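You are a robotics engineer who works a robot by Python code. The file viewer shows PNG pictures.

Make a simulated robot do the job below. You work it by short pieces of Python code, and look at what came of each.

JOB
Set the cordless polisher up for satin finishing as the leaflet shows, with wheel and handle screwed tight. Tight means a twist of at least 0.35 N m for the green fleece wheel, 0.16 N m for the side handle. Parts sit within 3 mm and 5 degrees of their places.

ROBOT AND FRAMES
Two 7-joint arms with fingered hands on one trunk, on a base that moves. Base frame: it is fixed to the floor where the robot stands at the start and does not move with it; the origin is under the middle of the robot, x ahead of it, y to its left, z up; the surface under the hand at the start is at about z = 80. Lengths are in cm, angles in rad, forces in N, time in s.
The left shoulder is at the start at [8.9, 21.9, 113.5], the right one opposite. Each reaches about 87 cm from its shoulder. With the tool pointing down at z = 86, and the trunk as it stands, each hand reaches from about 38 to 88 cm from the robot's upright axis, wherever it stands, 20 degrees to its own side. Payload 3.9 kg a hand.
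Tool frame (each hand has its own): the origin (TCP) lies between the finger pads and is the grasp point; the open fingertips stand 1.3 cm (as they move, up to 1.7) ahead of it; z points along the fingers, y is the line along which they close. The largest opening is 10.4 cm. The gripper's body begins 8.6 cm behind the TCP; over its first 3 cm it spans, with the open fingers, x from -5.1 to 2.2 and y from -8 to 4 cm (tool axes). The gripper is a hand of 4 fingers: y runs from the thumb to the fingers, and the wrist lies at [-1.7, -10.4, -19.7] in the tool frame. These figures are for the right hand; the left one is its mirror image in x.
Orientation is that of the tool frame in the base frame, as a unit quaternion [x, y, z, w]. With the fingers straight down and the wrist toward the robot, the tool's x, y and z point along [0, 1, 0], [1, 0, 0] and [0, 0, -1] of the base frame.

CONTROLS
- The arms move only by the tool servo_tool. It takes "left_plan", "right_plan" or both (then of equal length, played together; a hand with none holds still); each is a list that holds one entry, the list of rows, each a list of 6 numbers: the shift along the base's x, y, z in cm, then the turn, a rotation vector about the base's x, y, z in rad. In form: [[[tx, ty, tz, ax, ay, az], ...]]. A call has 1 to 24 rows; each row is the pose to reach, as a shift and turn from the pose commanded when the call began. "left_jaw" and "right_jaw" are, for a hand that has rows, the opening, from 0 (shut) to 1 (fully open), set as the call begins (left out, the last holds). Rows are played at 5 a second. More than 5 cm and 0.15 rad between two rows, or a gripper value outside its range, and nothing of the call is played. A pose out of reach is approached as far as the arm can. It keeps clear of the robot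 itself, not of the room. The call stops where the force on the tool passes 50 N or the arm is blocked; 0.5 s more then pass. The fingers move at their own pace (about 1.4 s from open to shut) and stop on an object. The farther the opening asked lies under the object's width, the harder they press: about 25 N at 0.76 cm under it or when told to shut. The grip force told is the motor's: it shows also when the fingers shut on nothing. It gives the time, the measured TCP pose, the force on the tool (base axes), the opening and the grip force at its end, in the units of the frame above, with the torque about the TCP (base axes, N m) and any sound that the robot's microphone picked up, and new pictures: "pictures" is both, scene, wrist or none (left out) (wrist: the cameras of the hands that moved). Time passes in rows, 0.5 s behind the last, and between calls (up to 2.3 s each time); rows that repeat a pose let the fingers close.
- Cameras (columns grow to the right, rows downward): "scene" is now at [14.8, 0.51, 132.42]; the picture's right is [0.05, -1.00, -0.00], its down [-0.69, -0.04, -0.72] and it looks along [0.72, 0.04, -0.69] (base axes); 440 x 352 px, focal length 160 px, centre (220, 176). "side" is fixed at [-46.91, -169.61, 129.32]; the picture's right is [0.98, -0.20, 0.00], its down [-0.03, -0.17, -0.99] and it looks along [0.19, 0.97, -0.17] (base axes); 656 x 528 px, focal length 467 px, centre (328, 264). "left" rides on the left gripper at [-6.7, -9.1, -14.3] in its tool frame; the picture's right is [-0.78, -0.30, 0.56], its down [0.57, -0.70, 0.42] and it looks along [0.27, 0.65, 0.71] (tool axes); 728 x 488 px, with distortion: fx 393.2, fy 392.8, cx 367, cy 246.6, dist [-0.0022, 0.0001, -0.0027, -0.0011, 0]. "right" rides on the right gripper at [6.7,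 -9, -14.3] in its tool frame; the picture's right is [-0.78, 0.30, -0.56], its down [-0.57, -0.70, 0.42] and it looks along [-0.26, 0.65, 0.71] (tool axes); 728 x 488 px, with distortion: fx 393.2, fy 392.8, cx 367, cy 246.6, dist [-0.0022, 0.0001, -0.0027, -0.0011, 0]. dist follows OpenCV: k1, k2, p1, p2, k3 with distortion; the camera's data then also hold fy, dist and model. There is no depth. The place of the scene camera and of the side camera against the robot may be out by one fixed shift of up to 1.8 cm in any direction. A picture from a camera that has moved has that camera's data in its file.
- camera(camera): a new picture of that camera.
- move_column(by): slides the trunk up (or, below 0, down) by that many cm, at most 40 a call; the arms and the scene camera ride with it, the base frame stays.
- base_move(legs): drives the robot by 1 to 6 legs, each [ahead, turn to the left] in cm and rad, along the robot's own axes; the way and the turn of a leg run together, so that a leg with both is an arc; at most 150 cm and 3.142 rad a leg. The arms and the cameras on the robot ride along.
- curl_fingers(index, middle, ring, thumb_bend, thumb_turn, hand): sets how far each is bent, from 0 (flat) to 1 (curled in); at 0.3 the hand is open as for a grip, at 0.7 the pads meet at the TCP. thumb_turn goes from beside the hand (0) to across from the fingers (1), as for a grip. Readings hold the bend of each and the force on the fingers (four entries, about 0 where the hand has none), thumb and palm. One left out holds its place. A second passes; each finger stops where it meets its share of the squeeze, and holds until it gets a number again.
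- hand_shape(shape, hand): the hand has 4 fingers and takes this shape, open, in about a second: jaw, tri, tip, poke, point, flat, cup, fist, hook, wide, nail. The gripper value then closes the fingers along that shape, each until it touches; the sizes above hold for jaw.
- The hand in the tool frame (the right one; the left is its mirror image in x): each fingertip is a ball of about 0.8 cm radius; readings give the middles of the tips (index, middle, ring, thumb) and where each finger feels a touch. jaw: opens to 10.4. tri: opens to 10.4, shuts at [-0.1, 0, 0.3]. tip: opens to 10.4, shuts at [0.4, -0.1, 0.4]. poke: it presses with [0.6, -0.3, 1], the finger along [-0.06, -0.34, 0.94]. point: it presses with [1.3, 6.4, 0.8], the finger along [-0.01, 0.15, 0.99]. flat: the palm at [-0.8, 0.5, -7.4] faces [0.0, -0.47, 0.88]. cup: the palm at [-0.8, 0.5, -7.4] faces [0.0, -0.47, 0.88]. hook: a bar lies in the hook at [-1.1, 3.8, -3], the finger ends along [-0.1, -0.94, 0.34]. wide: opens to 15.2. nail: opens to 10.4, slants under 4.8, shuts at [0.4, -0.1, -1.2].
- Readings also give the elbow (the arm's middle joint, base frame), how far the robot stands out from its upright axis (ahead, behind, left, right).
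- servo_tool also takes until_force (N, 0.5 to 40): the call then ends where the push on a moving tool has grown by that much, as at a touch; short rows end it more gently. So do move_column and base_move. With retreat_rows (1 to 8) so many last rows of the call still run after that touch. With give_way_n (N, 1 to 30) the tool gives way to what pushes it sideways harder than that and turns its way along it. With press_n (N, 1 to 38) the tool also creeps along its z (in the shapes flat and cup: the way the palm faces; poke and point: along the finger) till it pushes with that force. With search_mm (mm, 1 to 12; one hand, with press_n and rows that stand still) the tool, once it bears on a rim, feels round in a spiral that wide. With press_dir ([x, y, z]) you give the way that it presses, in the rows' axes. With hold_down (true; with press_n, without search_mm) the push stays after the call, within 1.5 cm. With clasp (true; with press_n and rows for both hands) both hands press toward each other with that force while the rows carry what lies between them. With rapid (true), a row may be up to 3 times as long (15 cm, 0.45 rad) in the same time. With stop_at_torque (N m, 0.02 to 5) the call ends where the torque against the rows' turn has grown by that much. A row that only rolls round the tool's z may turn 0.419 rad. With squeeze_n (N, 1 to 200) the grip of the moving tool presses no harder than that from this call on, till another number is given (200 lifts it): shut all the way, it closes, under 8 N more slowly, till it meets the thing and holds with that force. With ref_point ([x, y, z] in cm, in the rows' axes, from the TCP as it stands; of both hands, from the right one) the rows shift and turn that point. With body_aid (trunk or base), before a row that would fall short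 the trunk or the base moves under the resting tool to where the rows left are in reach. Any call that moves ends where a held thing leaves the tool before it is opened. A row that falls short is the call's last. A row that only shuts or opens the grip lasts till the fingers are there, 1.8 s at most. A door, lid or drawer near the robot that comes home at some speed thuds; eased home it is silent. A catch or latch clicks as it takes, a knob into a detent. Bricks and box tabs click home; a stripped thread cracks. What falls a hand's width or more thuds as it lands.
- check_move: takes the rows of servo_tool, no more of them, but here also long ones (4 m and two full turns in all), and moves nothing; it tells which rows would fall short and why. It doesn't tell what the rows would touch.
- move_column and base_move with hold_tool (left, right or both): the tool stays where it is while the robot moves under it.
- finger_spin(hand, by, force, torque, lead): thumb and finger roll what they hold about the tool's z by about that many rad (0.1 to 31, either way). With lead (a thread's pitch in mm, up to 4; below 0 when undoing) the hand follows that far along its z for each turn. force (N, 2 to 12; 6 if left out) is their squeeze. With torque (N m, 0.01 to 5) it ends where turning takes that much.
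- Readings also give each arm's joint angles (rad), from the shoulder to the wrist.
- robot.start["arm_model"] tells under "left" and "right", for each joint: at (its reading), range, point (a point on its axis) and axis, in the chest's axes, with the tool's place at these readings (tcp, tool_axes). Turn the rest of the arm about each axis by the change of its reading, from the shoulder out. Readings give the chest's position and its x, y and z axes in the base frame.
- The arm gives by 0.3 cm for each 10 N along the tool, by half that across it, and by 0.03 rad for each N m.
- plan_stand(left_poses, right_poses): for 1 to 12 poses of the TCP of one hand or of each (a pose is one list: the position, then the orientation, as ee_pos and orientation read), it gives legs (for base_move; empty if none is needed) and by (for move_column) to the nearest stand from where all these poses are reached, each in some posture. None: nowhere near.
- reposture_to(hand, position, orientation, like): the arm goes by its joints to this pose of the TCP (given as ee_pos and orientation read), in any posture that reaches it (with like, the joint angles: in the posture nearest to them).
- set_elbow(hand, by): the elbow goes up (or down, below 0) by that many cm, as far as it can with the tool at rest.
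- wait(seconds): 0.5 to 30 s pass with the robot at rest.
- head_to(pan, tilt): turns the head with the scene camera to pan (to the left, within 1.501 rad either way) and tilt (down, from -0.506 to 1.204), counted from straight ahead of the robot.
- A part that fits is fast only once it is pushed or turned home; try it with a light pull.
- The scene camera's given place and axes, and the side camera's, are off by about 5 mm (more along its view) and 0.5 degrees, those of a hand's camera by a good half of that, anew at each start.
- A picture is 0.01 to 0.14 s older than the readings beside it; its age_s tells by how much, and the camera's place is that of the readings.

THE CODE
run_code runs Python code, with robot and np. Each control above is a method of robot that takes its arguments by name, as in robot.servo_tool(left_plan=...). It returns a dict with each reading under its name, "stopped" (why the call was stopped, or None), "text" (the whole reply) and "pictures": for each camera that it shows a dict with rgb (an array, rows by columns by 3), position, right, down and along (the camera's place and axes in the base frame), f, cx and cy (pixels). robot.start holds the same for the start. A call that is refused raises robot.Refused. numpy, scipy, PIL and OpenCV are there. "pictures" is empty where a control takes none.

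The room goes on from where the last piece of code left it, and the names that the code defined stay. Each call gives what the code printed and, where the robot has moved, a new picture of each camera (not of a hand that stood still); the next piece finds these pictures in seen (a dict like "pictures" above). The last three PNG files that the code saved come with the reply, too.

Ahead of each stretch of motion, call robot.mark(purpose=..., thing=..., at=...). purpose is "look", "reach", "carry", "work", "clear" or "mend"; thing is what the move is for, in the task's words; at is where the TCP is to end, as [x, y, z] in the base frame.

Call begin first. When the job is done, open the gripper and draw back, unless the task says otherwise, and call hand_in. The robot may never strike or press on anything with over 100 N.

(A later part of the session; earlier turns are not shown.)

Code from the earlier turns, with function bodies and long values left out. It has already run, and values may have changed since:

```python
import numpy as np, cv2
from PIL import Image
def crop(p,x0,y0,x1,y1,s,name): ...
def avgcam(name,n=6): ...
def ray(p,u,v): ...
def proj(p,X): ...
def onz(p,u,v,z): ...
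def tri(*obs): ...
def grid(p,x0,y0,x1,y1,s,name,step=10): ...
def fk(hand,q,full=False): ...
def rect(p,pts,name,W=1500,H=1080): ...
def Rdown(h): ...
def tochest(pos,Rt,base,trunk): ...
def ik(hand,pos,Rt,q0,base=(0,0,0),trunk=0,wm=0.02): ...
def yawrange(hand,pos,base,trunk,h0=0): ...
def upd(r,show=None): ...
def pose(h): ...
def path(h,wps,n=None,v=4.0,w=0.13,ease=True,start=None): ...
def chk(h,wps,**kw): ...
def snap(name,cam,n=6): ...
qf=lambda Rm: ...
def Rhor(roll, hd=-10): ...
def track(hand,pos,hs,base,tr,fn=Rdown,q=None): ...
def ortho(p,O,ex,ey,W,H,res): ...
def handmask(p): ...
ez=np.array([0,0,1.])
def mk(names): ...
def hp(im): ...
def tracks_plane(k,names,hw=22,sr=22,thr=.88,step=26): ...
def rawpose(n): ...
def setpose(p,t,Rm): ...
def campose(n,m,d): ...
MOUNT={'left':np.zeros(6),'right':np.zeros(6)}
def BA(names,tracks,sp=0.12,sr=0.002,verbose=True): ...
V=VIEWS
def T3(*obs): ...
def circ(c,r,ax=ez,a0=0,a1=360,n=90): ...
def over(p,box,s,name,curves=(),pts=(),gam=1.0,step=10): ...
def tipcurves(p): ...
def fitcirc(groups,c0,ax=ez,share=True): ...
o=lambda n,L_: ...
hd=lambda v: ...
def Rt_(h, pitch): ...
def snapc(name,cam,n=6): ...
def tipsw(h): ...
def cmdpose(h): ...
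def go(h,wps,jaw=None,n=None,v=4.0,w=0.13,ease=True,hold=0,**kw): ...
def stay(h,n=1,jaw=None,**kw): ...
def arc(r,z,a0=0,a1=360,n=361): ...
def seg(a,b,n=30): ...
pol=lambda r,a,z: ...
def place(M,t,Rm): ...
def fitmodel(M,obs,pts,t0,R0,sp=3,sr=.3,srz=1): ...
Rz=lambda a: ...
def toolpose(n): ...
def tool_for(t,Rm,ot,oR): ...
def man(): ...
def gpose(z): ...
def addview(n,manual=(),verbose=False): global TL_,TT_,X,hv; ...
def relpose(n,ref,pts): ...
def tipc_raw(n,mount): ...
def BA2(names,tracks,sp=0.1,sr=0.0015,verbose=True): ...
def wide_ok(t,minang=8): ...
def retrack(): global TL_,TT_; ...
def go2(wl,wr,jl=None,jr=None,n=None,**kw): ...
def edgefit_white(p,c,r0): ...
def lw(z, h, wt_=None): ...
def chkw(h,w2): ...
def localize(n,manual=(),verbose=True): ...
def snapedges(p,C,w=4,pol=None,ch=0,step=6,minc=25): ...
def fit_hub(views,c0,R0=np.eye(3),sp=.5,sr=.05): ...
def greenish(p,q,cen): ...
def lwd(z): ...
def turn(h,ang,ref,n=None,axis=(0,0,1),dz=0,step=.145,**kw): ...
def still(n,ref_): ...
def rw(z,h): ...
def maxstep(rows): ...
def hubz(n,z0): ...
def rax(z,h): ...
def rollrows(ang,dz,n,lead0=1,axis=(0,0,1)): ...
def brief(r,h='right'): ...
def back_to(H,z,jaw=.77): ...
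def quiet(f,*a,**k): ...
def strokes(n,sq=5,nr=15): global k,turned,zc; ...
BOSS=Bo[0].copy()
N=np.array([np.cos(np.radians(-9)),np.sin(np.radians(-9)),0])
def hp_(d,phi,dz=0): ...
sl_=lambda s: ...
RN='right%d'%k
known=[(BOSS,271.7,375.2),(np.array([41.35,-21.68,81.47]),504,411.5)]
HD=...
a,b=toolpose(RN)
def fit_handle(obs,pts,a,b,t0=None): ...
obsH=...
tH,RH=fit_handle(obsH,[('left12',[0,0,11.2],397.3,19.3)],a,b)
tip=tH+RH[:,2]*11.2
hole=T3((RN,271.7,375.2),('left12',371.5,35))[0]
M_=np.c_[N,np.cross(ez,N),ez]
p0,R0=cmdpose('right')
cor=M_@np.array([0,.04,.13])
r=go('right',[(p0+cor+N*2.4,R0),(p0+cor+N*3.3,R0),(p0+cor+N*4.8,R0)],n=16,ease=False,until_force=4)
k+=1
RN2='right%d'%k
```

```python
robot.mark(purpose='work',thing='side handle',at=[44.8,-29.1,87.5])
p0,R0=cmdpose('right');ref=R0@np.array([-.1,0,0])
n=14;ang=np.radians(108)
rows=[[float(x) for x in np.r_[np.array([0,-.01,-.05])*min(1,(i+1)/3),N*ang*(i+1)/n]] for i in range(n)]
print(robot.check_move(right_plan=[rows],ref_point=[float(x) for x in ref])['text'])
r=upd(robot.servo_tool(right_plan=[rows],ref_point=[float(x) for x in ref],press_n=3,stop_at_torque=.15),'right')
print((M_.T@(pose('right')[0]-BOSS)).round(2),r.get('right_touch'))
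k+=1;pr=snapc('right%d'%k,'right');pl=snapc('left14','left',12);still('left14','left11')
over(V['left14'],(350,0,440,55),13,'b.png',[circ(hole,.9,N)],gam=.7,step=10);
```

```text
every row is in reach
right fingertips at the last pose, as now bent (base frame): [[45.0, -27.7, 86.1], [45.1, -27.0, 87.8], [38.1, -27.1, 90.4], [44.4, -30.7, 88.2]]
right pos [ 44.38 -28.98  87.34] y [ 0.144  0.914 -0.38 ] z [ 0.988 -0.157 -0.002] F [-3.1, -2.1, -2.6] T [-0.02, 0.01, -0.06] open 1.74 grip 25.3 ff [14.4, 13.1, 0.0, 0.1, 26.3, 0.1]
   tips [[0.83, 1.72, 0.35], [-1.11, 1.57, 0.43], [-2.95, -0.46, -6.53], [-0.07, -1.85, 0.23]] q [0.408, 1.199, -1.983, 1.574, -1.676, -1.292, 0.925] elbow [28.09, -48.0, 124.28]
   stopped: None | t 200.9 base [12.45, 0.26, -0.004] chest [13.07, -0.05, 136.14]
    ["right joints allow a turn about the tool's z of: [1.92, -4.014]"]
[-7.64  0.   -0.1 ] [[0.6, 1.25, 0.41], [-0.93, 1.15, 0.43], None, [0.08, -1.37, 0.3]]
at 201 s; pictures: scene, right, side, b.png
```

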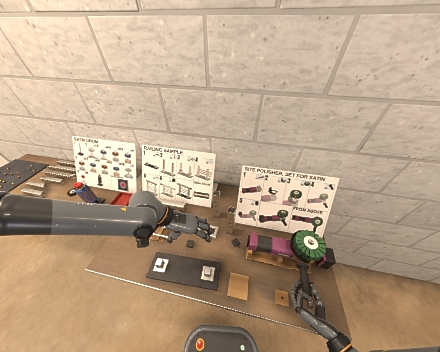

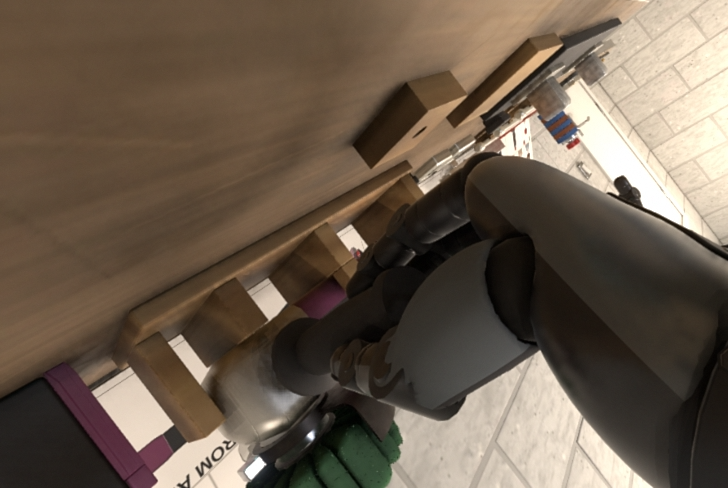

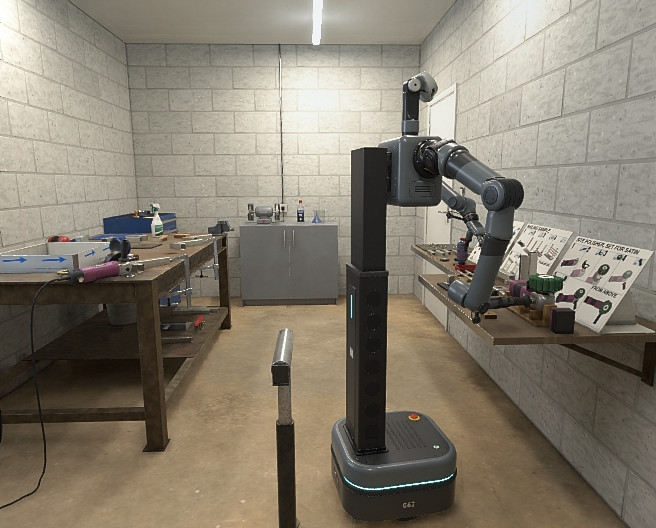

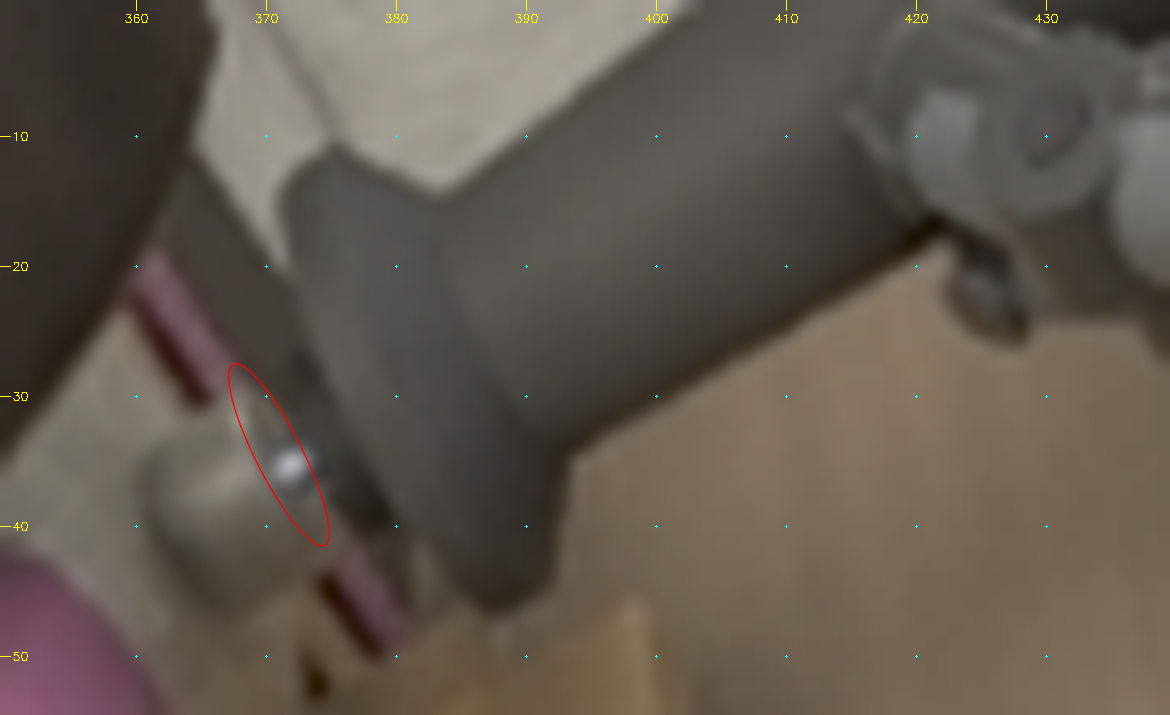

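```python
p0,R0=cmdpose('right')
rows=[[float(x) for x in np.r_[-N*.07*(i+1),0,0,0]] for i in range(4)];rows+=[rows[-1]]*3
r=upd(robot.servo_tool(right_plan=[rows]),'right');print(r.get('right_mean force'),(M_.T@(pose('right')[0]-BOSS)).round(2))
pl=snapc('left15','left',12);still('left15','left11')
i1=over(V['left14'],(355,5,405,55),13,'b.png',[],gam=.7,step=10);i2=over(V['left15'],(355,5,405,55),13,'b.png',[],gam=.7,step=10)
Image.fromarray(np.hstack([i1,i2])).save('b.png')
```

```text
right pos [ 44.37 -29.01  87.38] y [ 0.144  0.916 -0.375] z [ 0.988 -0.157 -0.004] F [-1.1, 0.4, -3.3] T [-0.05, 0.0, 0.0] open 1.71 grip 25.3 ff [15.4, 14.0, 0.0, 0.1, 24.7, 0.0]
   tips [[0.83, 1.72, 0.35], [-1.11, 1.57, 0.43], [-2.95, -0.46, -6.53], [-0.07, -1.85, 0.23]] q [0.407, 1.201, -1.984, 1.574, -1.677, -1.297, 0.932] elbow [28.09, -48.0, 124.28]
   stopped: None | t 202.4 base [12.45, 0.26, -0.004] chest [13.13, -0.04, 136.17]
    ["right joints allow a turn about the tool's z of: [1.92, -4.014]"]
[-0.64, 0.07, -4.06] [-7.65 -0.03 -0.06]
at 202 s; pictures: scene, side, b.png
```

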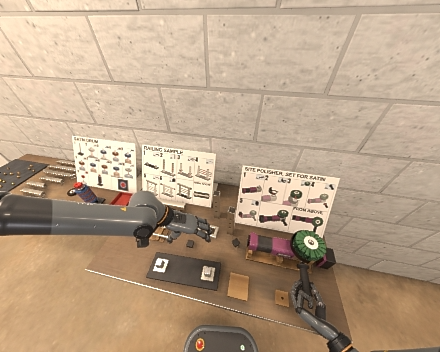

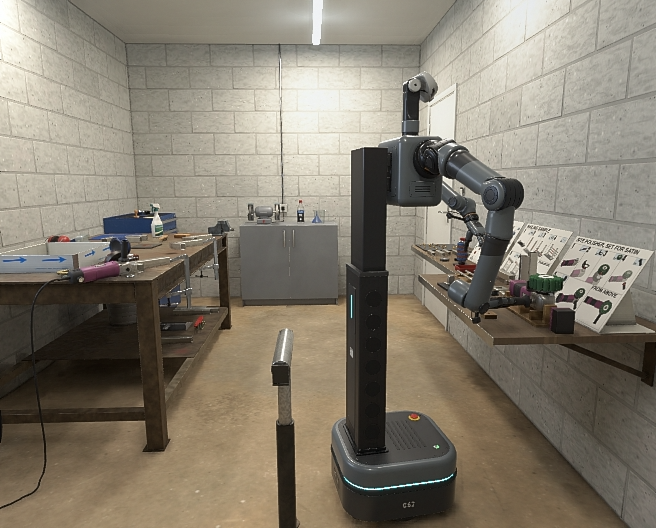

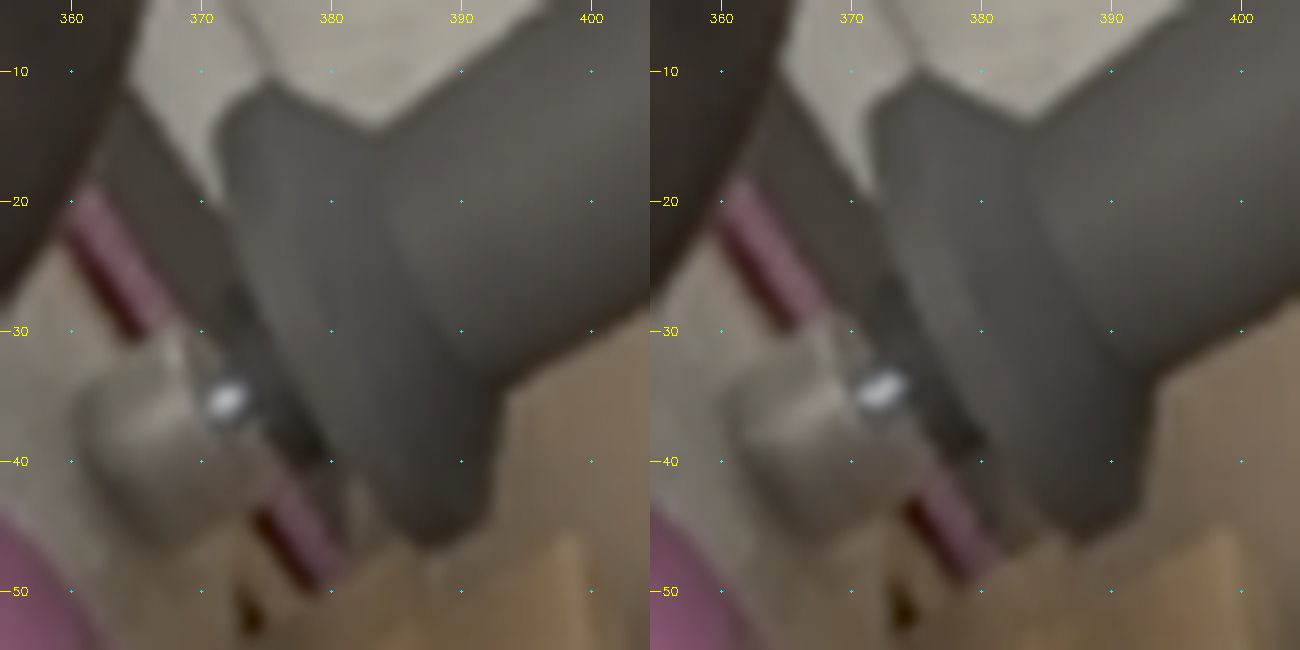

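```python
print((M_.T@(cmdpose('right')[0]-BOSS)).round(2))
rows=[[float(x) for x in np.r_[-N*.06*(i+1)+np.array([0,0,-.04]),0,0,0]] for i in range(4)];rows+=[rows[-1]]*2
r=upd(robot.servo_tool(right_plan=[rows]),'right');print(r.get('right_mean force'),(M_.T@(pose('right')[0]-BOSS)).round(2),(M_.T@(cmdpose('right')[0]-BOSS)).round(2))
pl=snapc('left16','left',12);still('left16','left11')
i1=over(V['left14'],(355,5,405,55),13,'b.png',[],gam=.7,step=10);i2=over(V['left16'],(355,5,405,55),13,'b.png',[],gam=.7,step=10)
Image.fromarray(np.hstack([i1,i2])).save('b.png')
```

```text
[-7.68  0.18  0.13]
right pos [ 44.35 -28.98  87.41] y [ 0.147  0.915 -0.375] z [ 0.987 -0.16  -0.003] F [1.9, -0.3, -3.4] T [-0.03, 0.02, 0.01] open 1.71 grip 24.4 ff [15.1, 13.7, 0.1, 0.1, 24.4, 0.1]
   tips [[0.83, 1.72, 0.35], [-1.11, 1.57, 0.43], [-2.95, -0.46, -6.53], [-0.07, -1.85, 0.23]] q [0.405, 1.199, -1.983, 1.574, -1.677, -1.299, 0.93] elbow [27.76, -47.61, 124.33]
   stopped: None | t 203.7 base [12.45, 0.26, -0.004] chest [13.21, -0.05, 136.1]
    ["right joints allow a turn about the tool's z of: [1.92, -4.014]"]
[2.99, -0.02, -2.73] [-7.67 -0.   -0.03] [-7.93  0.14  0.03]
at 204 s; pictures: scene, side, b.png
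```

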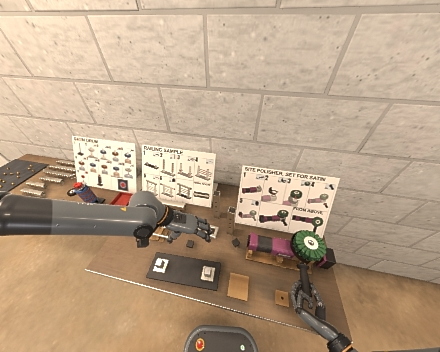

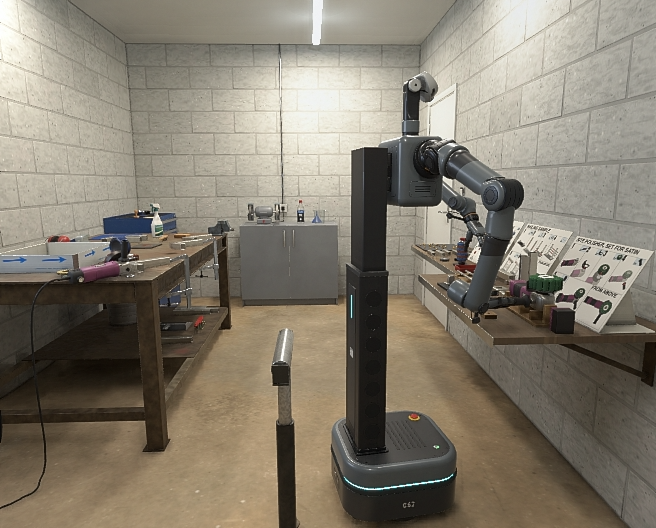

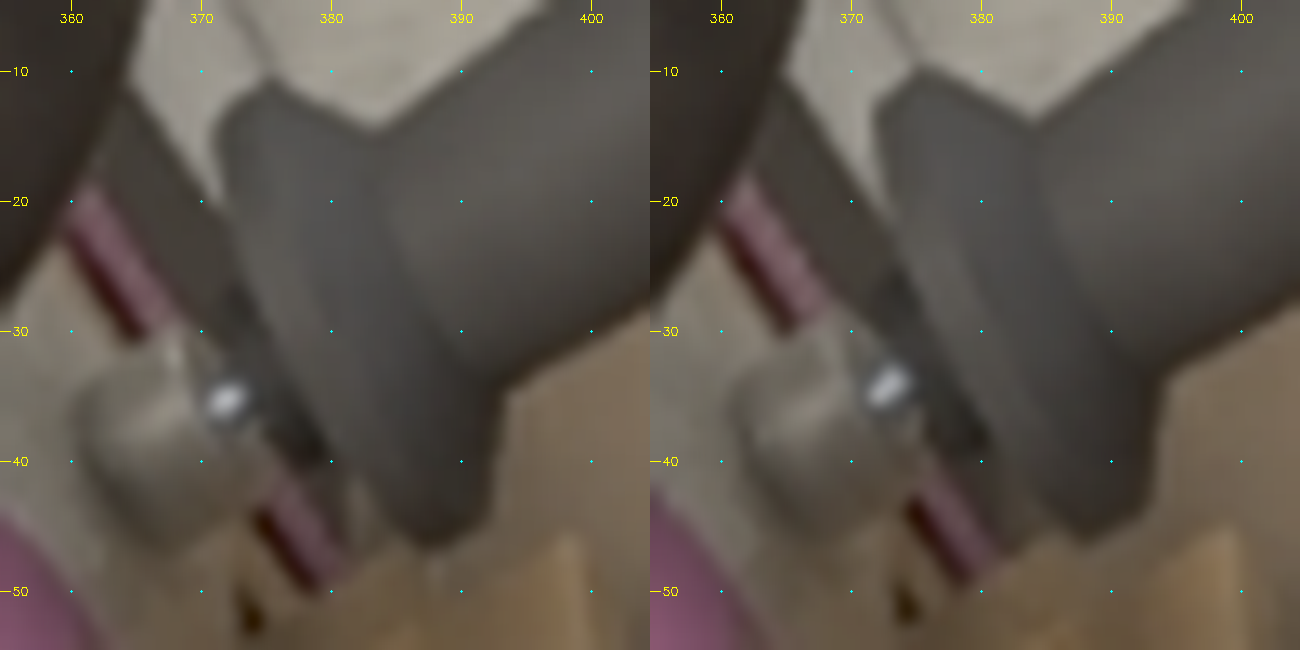

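```python
AX=BOSS+M_@np.array([0,.13,0])
def phi_of(Rm):
    y=Rm[:,1];return np.degrees(np.arctan2(y@np.cross(ez,N),-y[2]))
def hbrief(r):
    upd(r);p,Rr=pose('right');ex=[l for l in r['text'].split('\n') if l.startswith(('heard','stopped')) or 'reach' in l]
    print('t',r['clock'],(M_.T@(p-BOSS)).round(2),'phi',round(phi_of(Rr)),'F',(M_.T@r['right_force']).round(1),'Taxis',round(float(N@r['right_wrist_torque']),3),'grip',r['right_grasp_force'],'open',r['right_opening'],ex);return r
def hback(phi,d):
    p0,R0=cmdpose('right');ang=np.radians(phi-phi_of(R0));n=int(np.ceil(abs(ang)/.32))+1
    rows=rollrows(ang,0,n,axis=R0[:,2]);dd=AX-N*d-p0
    for i,rw_ in enumerate(rows[1:]):rw_[:3]=[float(x) for x in dd*(i+1)/n]
    return hbrief(robot.servo_tool(right_plan=[rows],right_jaw=.43))
def gap(n):
    # axial place of the flange in the still left camera, against the boss
    g=V[n]['rgb'].astype(np.float32).mean(2);ref=V['left14']['rgb'].astype(np.float32).mean(2)
    def sh(box):
        x0,y0,x1,y1=box;t=cv2.resize(ref[y0:y1,x0:x1],None,fx=8,fy=8,interpolation=cv2.INTER_CUBIC);s=cv2.resize(g[y0-4:y1+4,x0-6:x1+6],None,fx=8,fy=8,interpolation=cv2.INTER_CUBIC)
        c=cv2.matchTemplate(s,t,cv2.TM_CCOEFF_NORMED);j,i=np.unravel_index(c.argmax(),c.shape);return np.array([i/8-6,j/8-4])
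    dpx=sh((383,30,398,50))-sh((352,32,369,50));e=(proj(V[n],BOSS+N)-proj(V[n],BOSS))[0];return round(float(dpx@e/(e@e)),2)
dh=7.65;hturn=108;kl=16
def hstrokes(n,sq=8):
    global dh,hturn,kl
    for i in range(n):
        r=hback(-80,dh)
        if r['right_grasp_force']>1 or max(r['right_finger forces'])>1 or r['stopped']:print('not released');return False
        R0=cmdpose('right')[1]
        r=hbrief(robot.servo_tool(right_plan=[rollrows(np.radians(148),.055,12,axis=R0[:,2])],right_jaw=0.0,squeeze_n=sq,stop_at_torque=.12))
        kl+=1;snapc('left%d'%kl,'left',6);still('left%d'%kl,'left11');print('   in by',gap('left%d'%kl),r['right_finger forces'])
        if r['stopped']:return True
        dh-=.055;hturn+=148
print(hstrokes(2),hturn)
i1=over(V['left14'],(355,5,405,55),13,'b.png',[],gam=.7,step=10);i2=over(V['left%d'%kl],(355,5,405,55),13,'b.png',[],gam=.7,step=10)
Image.fromarray(np.hstack([i1,i2])).save('b.png')
```

```text
t 207.4 [-7.69  0.19 -0.05] phi -80 F [0.3 0.1 1. ] Taxis -0.018 grip 0.1 open 4.41 []
t 211.1 [-7.71  0.25  0.13] phi 68 F [0.9 0.8 3.2] Taxis -0.058 grip 8.1 open 1.88 []
   in by 0.06 [5.6, 3.4, 0.0, 0.0, 9.2, 0.0]
t 214.8 [-7.72  0.02  0.07] phi -80 F [-0.1 -0.5  0.1] Taxis -0.025 grip 0.0 open 4.51 []
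t 218.7 [-7.68  0.05 -0.01] phi 68 F [ 0.1 -2.   2.5] Taxis -0.071 grip 7.8 open 2.21 []
   in by 0.11 [3.5, 2.3, 0.1, 0.0, 7.6, 0.1]
None 404
at 219 s; pictures: scene, right, side, b.png
```

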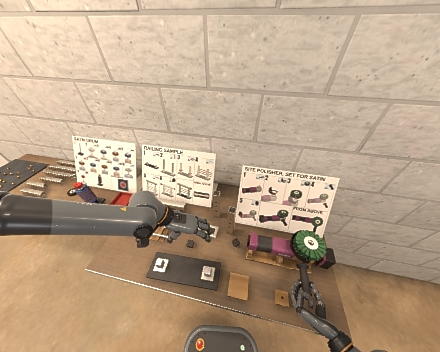

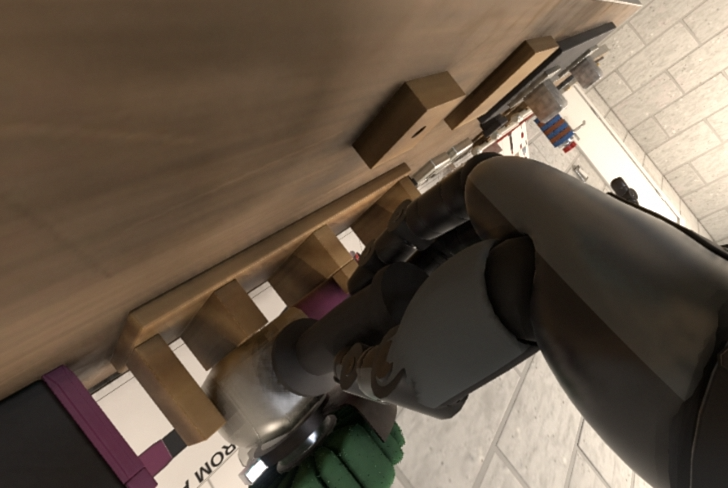

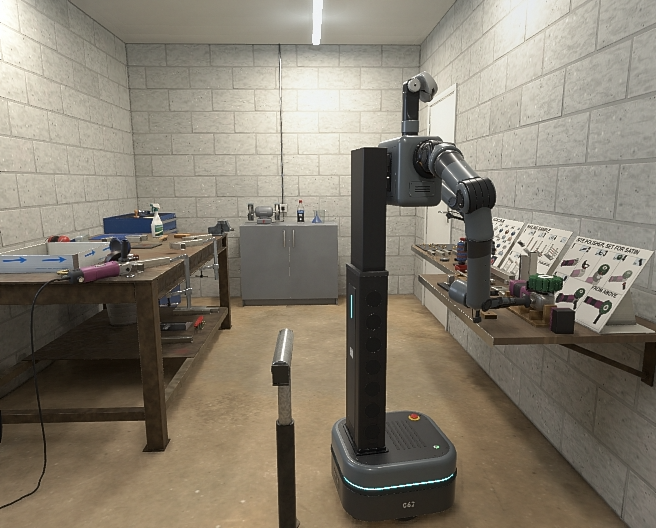

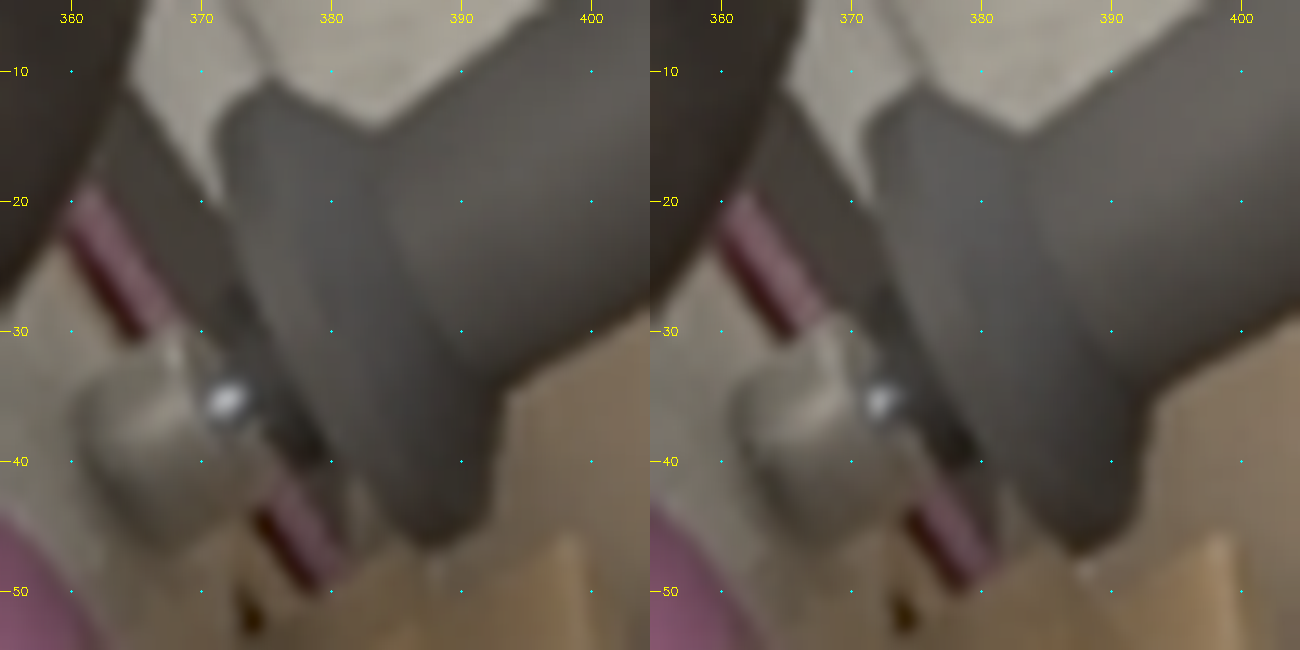

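```python
def hstrokes(n,sq=8):
    global dh,hturn,kl
    last=None
    for i in range(n):
        r=hback(-80,dh)
        if r['right_grasp_force']>1 or max(r['right_finger forces'])>1 or r['stopped']:print('not released');return False
        R0=cmdpose('right')[1]
        r=hbrief(robot.servo_tool(right_plan=[rollrows(np.radians(148),.055,12,axis=R0[:,2])],right_jaw=0.0,squeeze_n=sq,stop_at_torque=.13))
        kl+=1;snapc('left%d'%kl,'left',6);still('left%d'%kl,'left11');g=gap('left%d'%kl);print('   in by',g,r['right_finger forces'])
        if r['stopped'] or abs(N@r['right_wrist_torque'])>.13:return True
        dh-=.055;hturn+=148
        if last is not None and g-last<.015:print('no advance');return False
        last=g
print(hstrokes(5),hturn)
i1=over(V['left14'],(355,5,405,55),13,'b.png',[],gam=.7,step=10);i2=over(V['left%d'%kl],(355,5,405,55),13,'b.png',[],gam=.7,step=10)
Image.fromarray(np.hstack([i1,i2])).save('b.png')
```

```text
t 222.4 [-7.46  0.23  0.11] phi -80 F [-0.4 -0.5 -0.1] Taxis 0.013 grip 0.1 open 4.53 []
t 226.2 [-7.48  0.24  0.12] phi 68 F [-0.  -0.4  3.1] Taxis -0.019 grip 7.9 open 2.13 []
   in by 0.19 [4.5, 1.9, 0.0, 0.1, 6.8, 0.1]
t 229.9 [-7.5   0.19  0.14] phi -81 F [0.8 0.3 0.5] Taxis -0.053 grip 0.0 open 4.39 []
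t 233.5 [-7.46  0.24  0.14] phi 68 F [ 0.9 -0.5  2.1] Taxis -0.038 grip 8.2 open 2.05 []
   in by 0.21 [4.6, 2.3, 0.1, 0.0, 8.4, 0.0]
t 237.2 [-7.4   0.07 -0.05] phi -80 F [ 0.7 -0.1  0.2] Taxis 0.002 grip 0.2 open 4.46 []
t 241.1 [-7.4   0.26  0.11] phi 68 F [ 1.4 -0.2  3. ] Taxis -0.025 grip 8.0 open 1.95 []
   in by 0.25 [4.3, 3.2, 0.0, 0.1, 8.6, 0.0]
t 244.9 [-7.46  0.03  0.  ] phi -80 F [ 0.4 -0.2 -1. ] Taxis -0.027 grip 0.1 open 4.31 []
t 248.6 [-7.39  0.12  0.14] phi 68 F [ 1.6 -0.4  3.4] Taxis -0.071 grip 7.9 open 1.96 []
   in by 0.3 [4.6, 3.1, 0.0, 0.0, 9.2, 0.0]
t 252.3 [-7.14  0.22  0.03] phi -80 F [-0.2  0.1  0.3] Taxis 0.058 grip 0.1 open 4.38 []
t 256.0 [-7.24  0.04 -0.06] phi 68 F [1.5 0.3 3.1] Taxis -0.007 grip 7.5 open 1.85 []
   in by 0.37 [5.4, 3.8, 0.1, 0.0, 8.9, 0.0]
None 1144
at 256 s; pictures: scene, right, side, b.png
```

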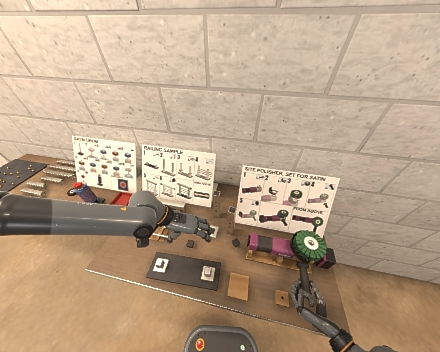

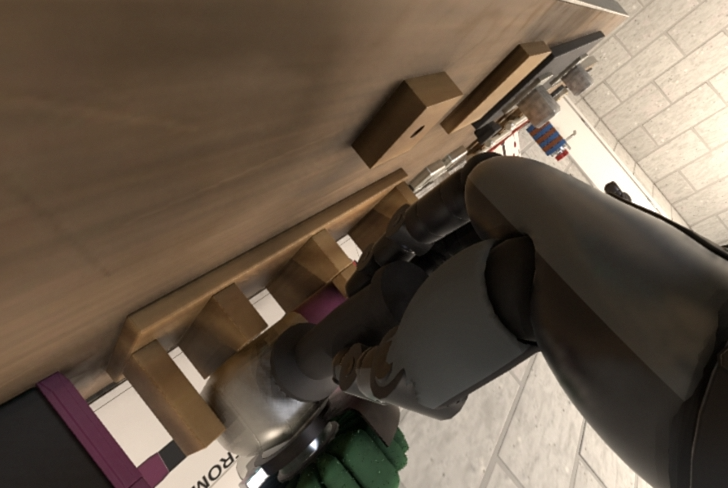

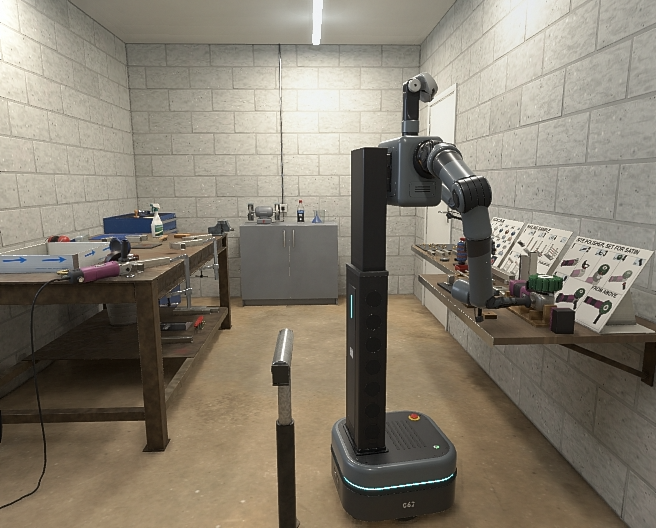

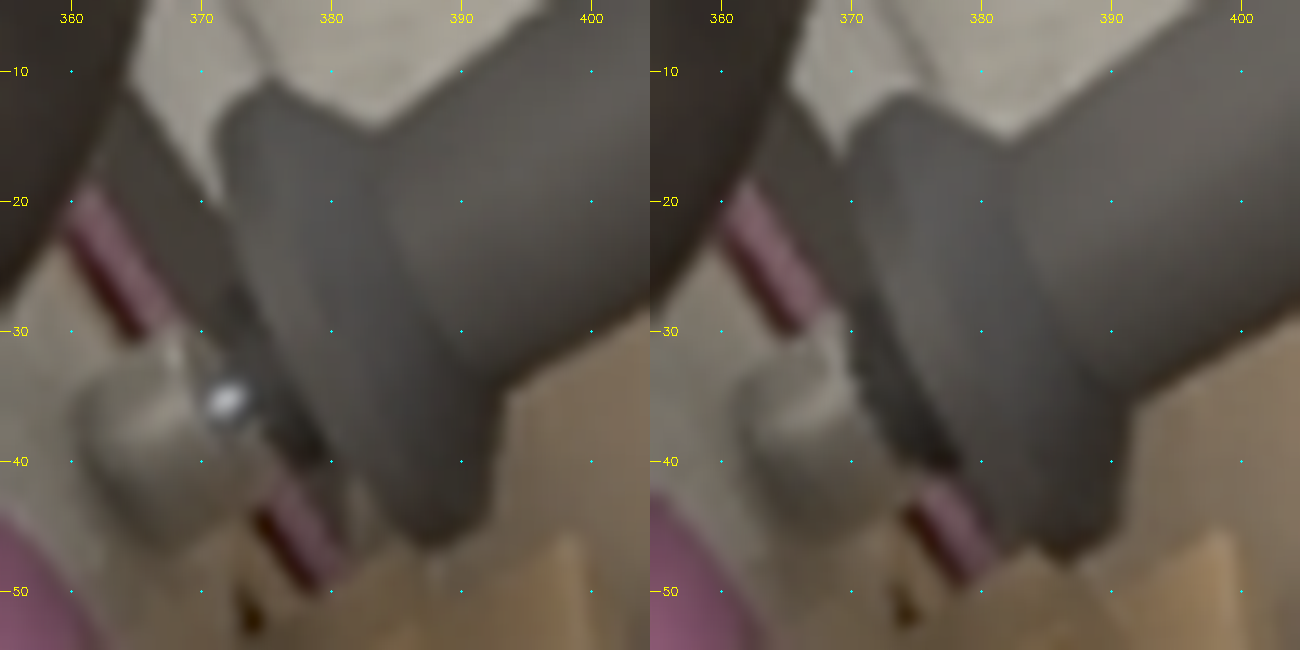

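```python
import inspect
print(pose('right'))
print(k,kl)
```

```text
(array([ 44.79, -29.01,  87.38]), array([[-0.07602245,  0.09434486,  0.99263268],
       [-0.373512  ,  0.92033385, -0.11607926],
       [-0.92450493, -0.37958485, -0.03472709]]))
38 23
at 256 s; pictures: none, as the robot has not moved
```

```python
robot.mark(purpose="work",thing="side handle",at=[float(x) for x in AX-N*dh])
res=hstrokes(1)
print(res,dh,hturn)
```

```text
t 259.7 [-7.26  0.03 -0.17] phi -80 F [0.2 0.2 0.2] Taxis 0.015 grip 0.0 open 4.54 []
t 263.5 [-7.17  0.06  0.24] phi 68 F [1.5 0.7 2.6] Taxis -0.01 grip 7.9 open 2.23 []
   in by 0.41 [3.3, 3.1, 0.1, 0.1, 6.3, 0.1]
None 7.210000000000003 1292
at 264 s; pictures: scene, right, side
```

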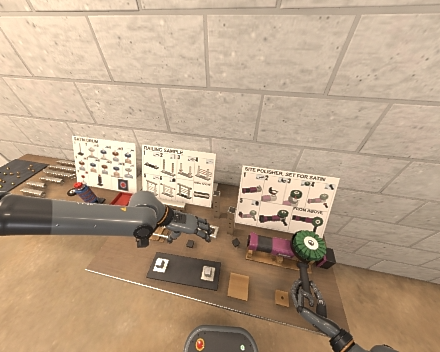

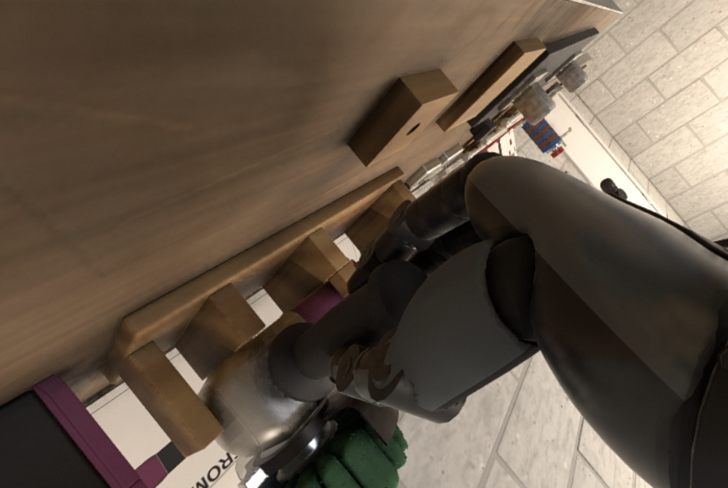

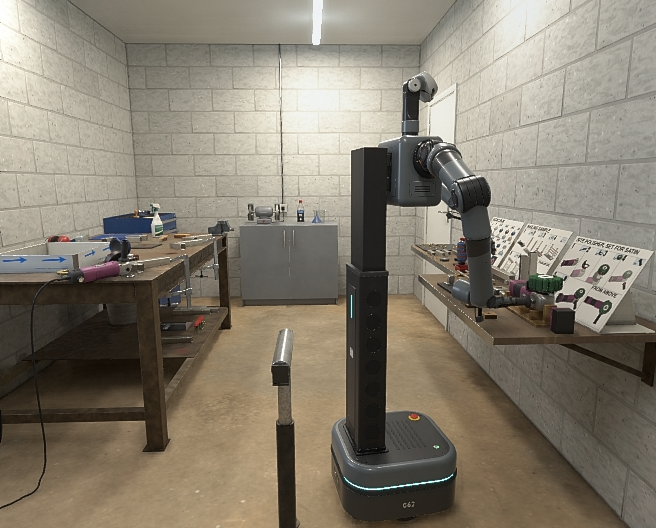

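```python
from PIL import Image
n='left%d'%kl
u,v=proj(V[n],BOSS[None])[0] if True else None
print(u,v)
ims=[]
for nn in ['left12','left18','left22',n]:
    if nn in V:
        a=V[nn]['rgb'];im=Image.fromarray(np.clip(255*(a/255.)**.7,0,255).astype('uint8')).crop((int(u-40),int(v-30),int(u+40),int(v+30))).resize((640,480),Image.BICUBIC);ims.append(np.array(im))
Image.fromarray(np.vstack([np.hstack(ims[:2]),np.hstack(ims[2:])])).save('gap.png')
```

```text
371.74428889326424 34.34486521349348
at 264 s; pictures: gap.png
```

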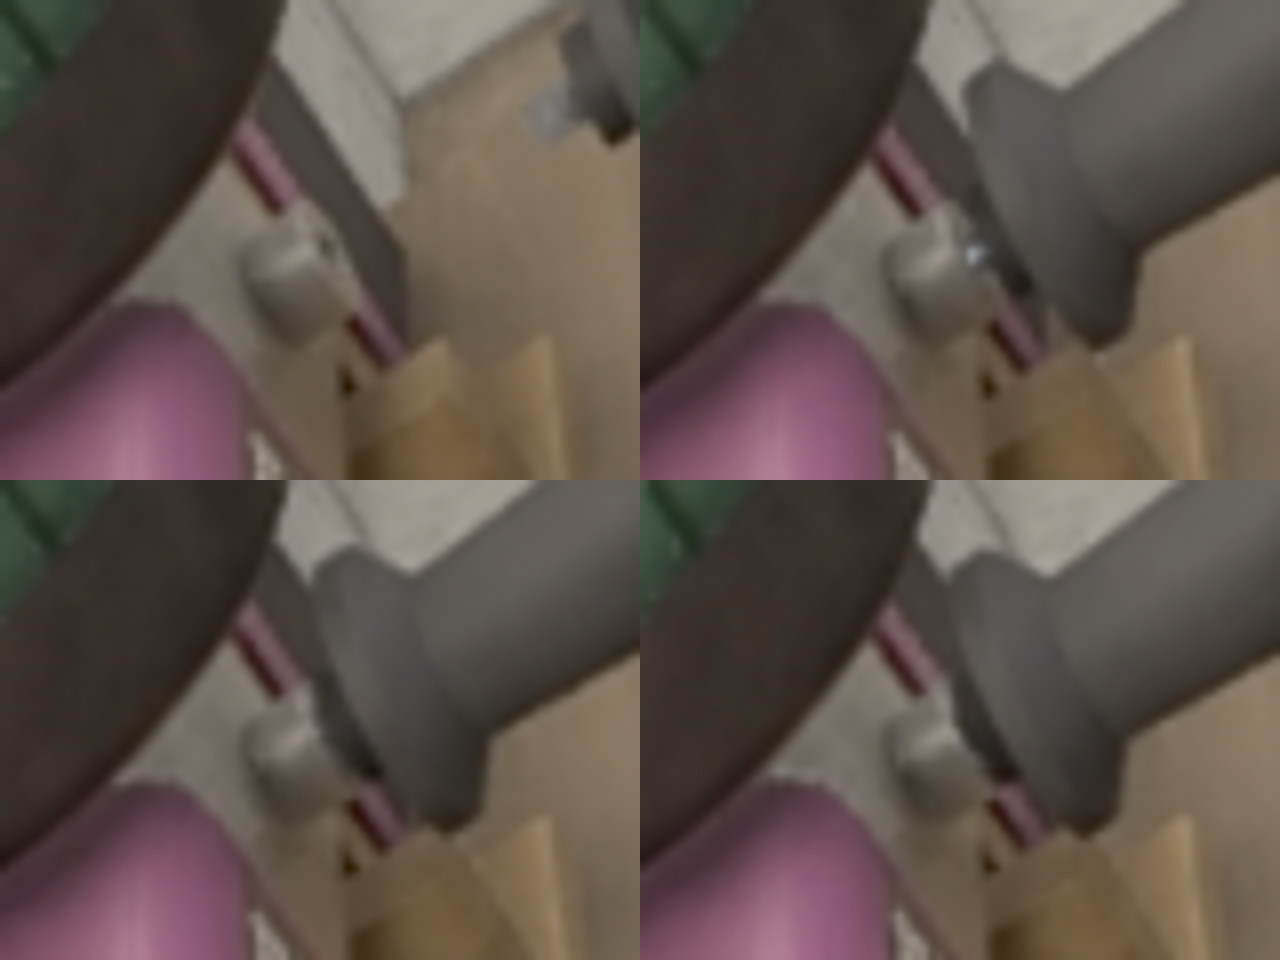

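```python
res=hstrokes(3)
print(res,dh,hturn)
```

```text
t 267.2 [-7.17  0.05  0.03] phi -80 F [-0.2  0.1  0. ] Taxis -0.018 grip 0.1 open 4.47 []
t 271.1 [-7.16  0.12  0.1 ] phi 68 F [-2.4  0.   2. ] Taxis -0.056 grip 8.0 open 1.97 []
   in by 0.43 [3.7, 5.0, 0.1, 0.1, 8.8, 0.0]
t 274.9 [-7.16  0.21  0.01] phi -80 F [0.1 0.4 0.1] Taxis 0.015 grip 0.0 open 4.36 []
t 279.2 [-7.23  0.39  0.08] phi 55 F [0.4 0.8 2.6] Taxis -0.114 grip 8.2 open 1.99 ['stopped in row 13 (right hand): the torque grew by the amount asked; the commanded pose is now the measured one']
   in by 0.52 [5.5, 1.0, 0.0, 0.0, 8.4, 0.1]
True 7.155000000000003 1440
at 279 s; pictures: scene, right, side
```

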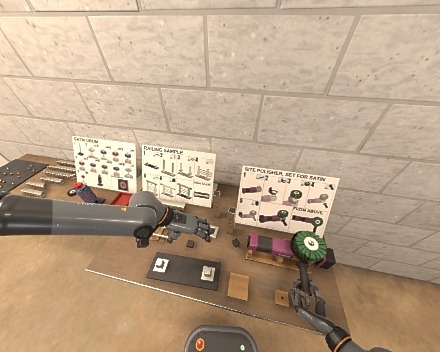

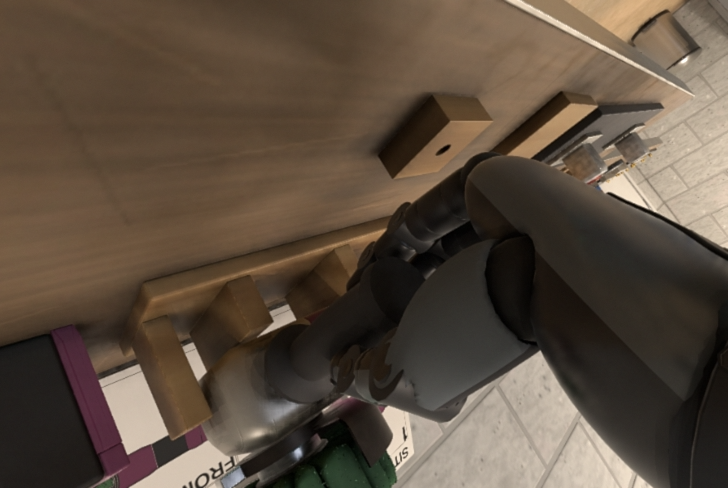

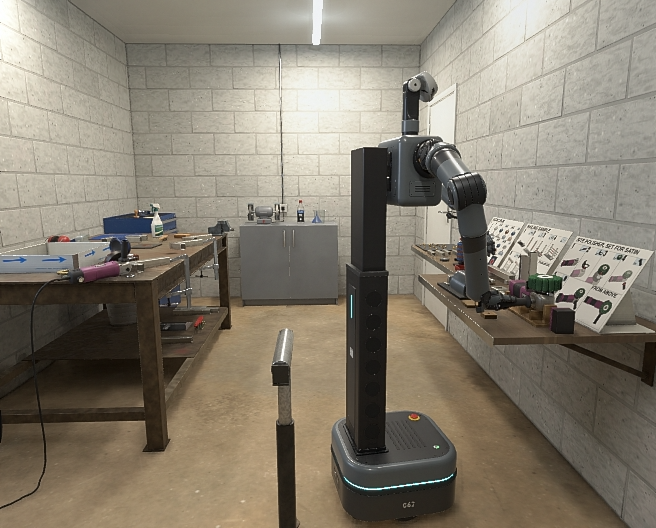

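```python
R0=cmdpose('right')[1];ax=R0[:,2]
rows=[[0.]*6]*3+[[0.,0.,0.]+[float(x) for x in ax*0.02*(i+1)] for i in range(16)]
r=hbrief(robot.servo_tool(right_plan=[rows],right_jaw=0.0,squeeze_n=24,stop_at_torque=.15))
print(r['right_finger forces'],r['right_wrist_torque'],r['right_force'])
print(r['text'])
```

```text
t 282.8 [-7.27  0.32 -0.08] phi 61 F [0.6 0.5 3.5] Taxis -0.209 grip 23.9 open 1.63 ['stopped in row 10 (right hand): the torque grew by the amount asked; the commanded pose is now the measured one']
[15.3, 6.5, 0.0, 0.0, 23.3, 0.0] [-0.21, 0.01, 0.01] [0.7, 0.4, 3.5]
clock: 282.8
left_ee_pos: [54.14, 13.07, 97.93]
left_orientation: [0.996, 0.088, 0.001, -0.002]
left_force: [0.7, 0.0, 0.0]
left_wrist_torque: [0.01, -0.01, -0.05]
left_opening: 12.1
left_grasp_force: 0.0
left_shape: wide
left_bend: [0.26, 0.25, 0.24, 0.01, 0.97]
left_finger forces: [0.1, 0.0, 0.0, 0.1, 0.0, 0.0]
left_fingertips: [[-1.28, 6.83, -0.36], [1.12, 6.92, -0.19], [3.65, 6.73, -0.57], [0.03, -6.93, -0.4]]
left_joint angles: [1.131, 1.375, -1.714, 2.272, 1.389, -0.405, -0.344]
left_elbow: [36.66, 47.02, 137.32]
right_ee_pos: [44.8, -28.73, 87.36]
right_orientation: [-0.142, 0.712, -0.214, 0.653]
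right_force: [0.7, 0.4, 3.5]
right_wrist_torque: [-0.21, 0.01, 0.01]
right_opening: 1.63
right_grasp_force: 23.9
right_shape: tri
right_bend: [0.62, 0.67, 1.0, 0.6, 1.0]
right_finger forces: [15.3, 6.5, 0.0, 0.0, 23.3, 0.0]
right_fingertips: [[0.85, 1.87, 0.44], [-1.09, 1.18, 0.32], [-2.93, -0.48, -6.43], [0.04, -1.95, 0.15]]
right_touch: [[0.64, 1.38, 0.43], [-0.81, 0.77, 0.34], -, [0.21, -1.52, 0.28]]
right_joint angles: [-0.225, 1.267, -1.087, 1.677, -2.07, -0.796, 0.946]
right_elbow: [16.79, -49.31, 125.22]
right joints allow a turn about the tool's z of: [2.094, -0.524]
trunk travel left (down, up): [-81.5, 12.5]
robot x, y, heading: [12.45, 0.27, -0.004]
stands out: [46.8, 23.5, 54.7, 55.9]
chest position: [13.24, -0.04, 136.13]
chest axes: [[1.0, 0.0001, 0.0], [-0.0001, 1.0, -0.0001], [0.0, 0.0001, 1.0]]
head pan, tilt: [0.052, 0.763]
stopped in row 10 (right hand): the torque grew by the amount asked; the commanded pose is now the measured one
at 283 s; pictures: scene, right, side
```

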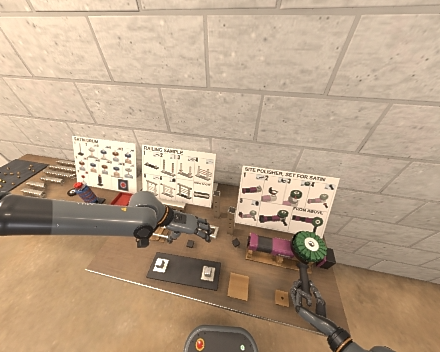

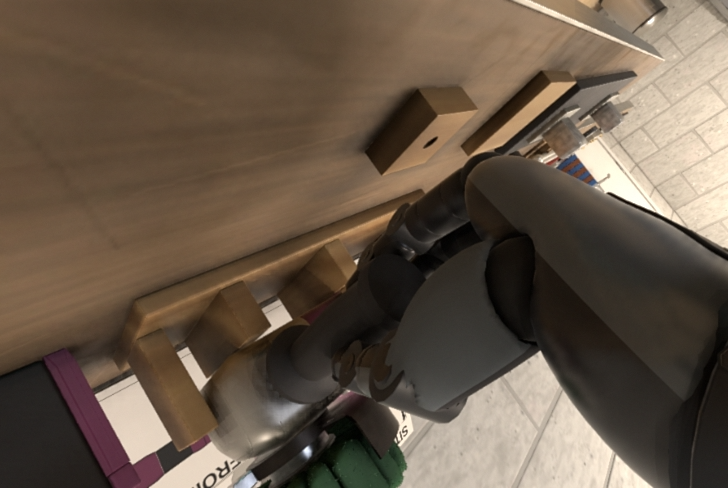

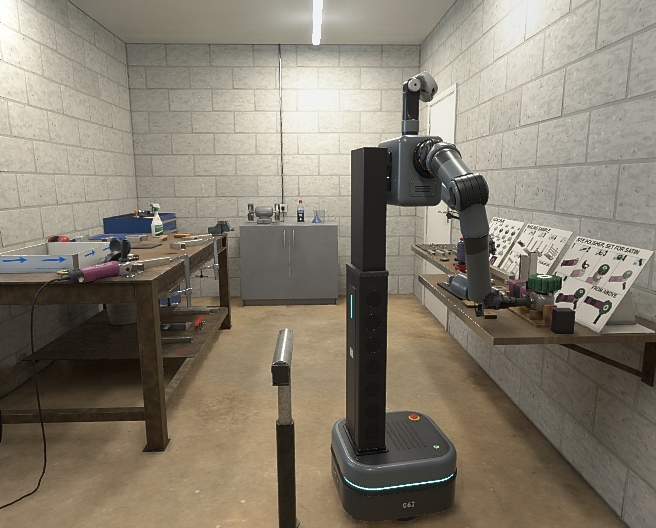

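```python
R0=cmdpose('right')[1];ax=R0[:,2]
rows=[[0.,0.,0.]+[float(x) for x in ax*0.015*(i+1)] for i in range(4)];rows+=[rows[-1]]*4
r=hbrief(robot.servo_tool(right_plan=[rows],stop_at_torque=.14))
print(r['right_finger forces'],r['right_wrist_torque'],r['right_force'])
print([l for l in r['text'].split('\n') if 'mean' in l or 'heard' in l])
kl+=1;snapc('left%d'%kl,'left',6);still('left%d'%kl,'left11');print(gap('left%d'%kl))
n='left%d'%kl
ims=[]
for nn in ['left24',n]:
    a=V[nn]['rgb'];im=Image.fromarray(np.clip(255*(a/255.)**.7,0,255).astype('uint8')).crop((int(u-40),int(v-30),int(u+40),int(v+30))).resize((640,480),Image.BICUBIC);ims.append(np.array(im))
Image.fromarray(np.hstack(ims)).save('gap.png')
```

```text
t 284.8 [-7.29  0.29 -0.1 ] phi 64 F [-0.8 -0.   3.6] Taxis -0.314 grip 23.6 open 1.6 []
[17.0, 6.1, 0.0, 0.0, 24.7, 0.0] [-0.32, -0.01, 0.0] [-0.8, 0.1, 3.6]
['left_mean force: [0.08, -0.07, 0.21]', 'right_mean force: [-0.29, -0.01, 3.24]']
0.62
at 285 s; pictures: scene, right, side, gap.png
```

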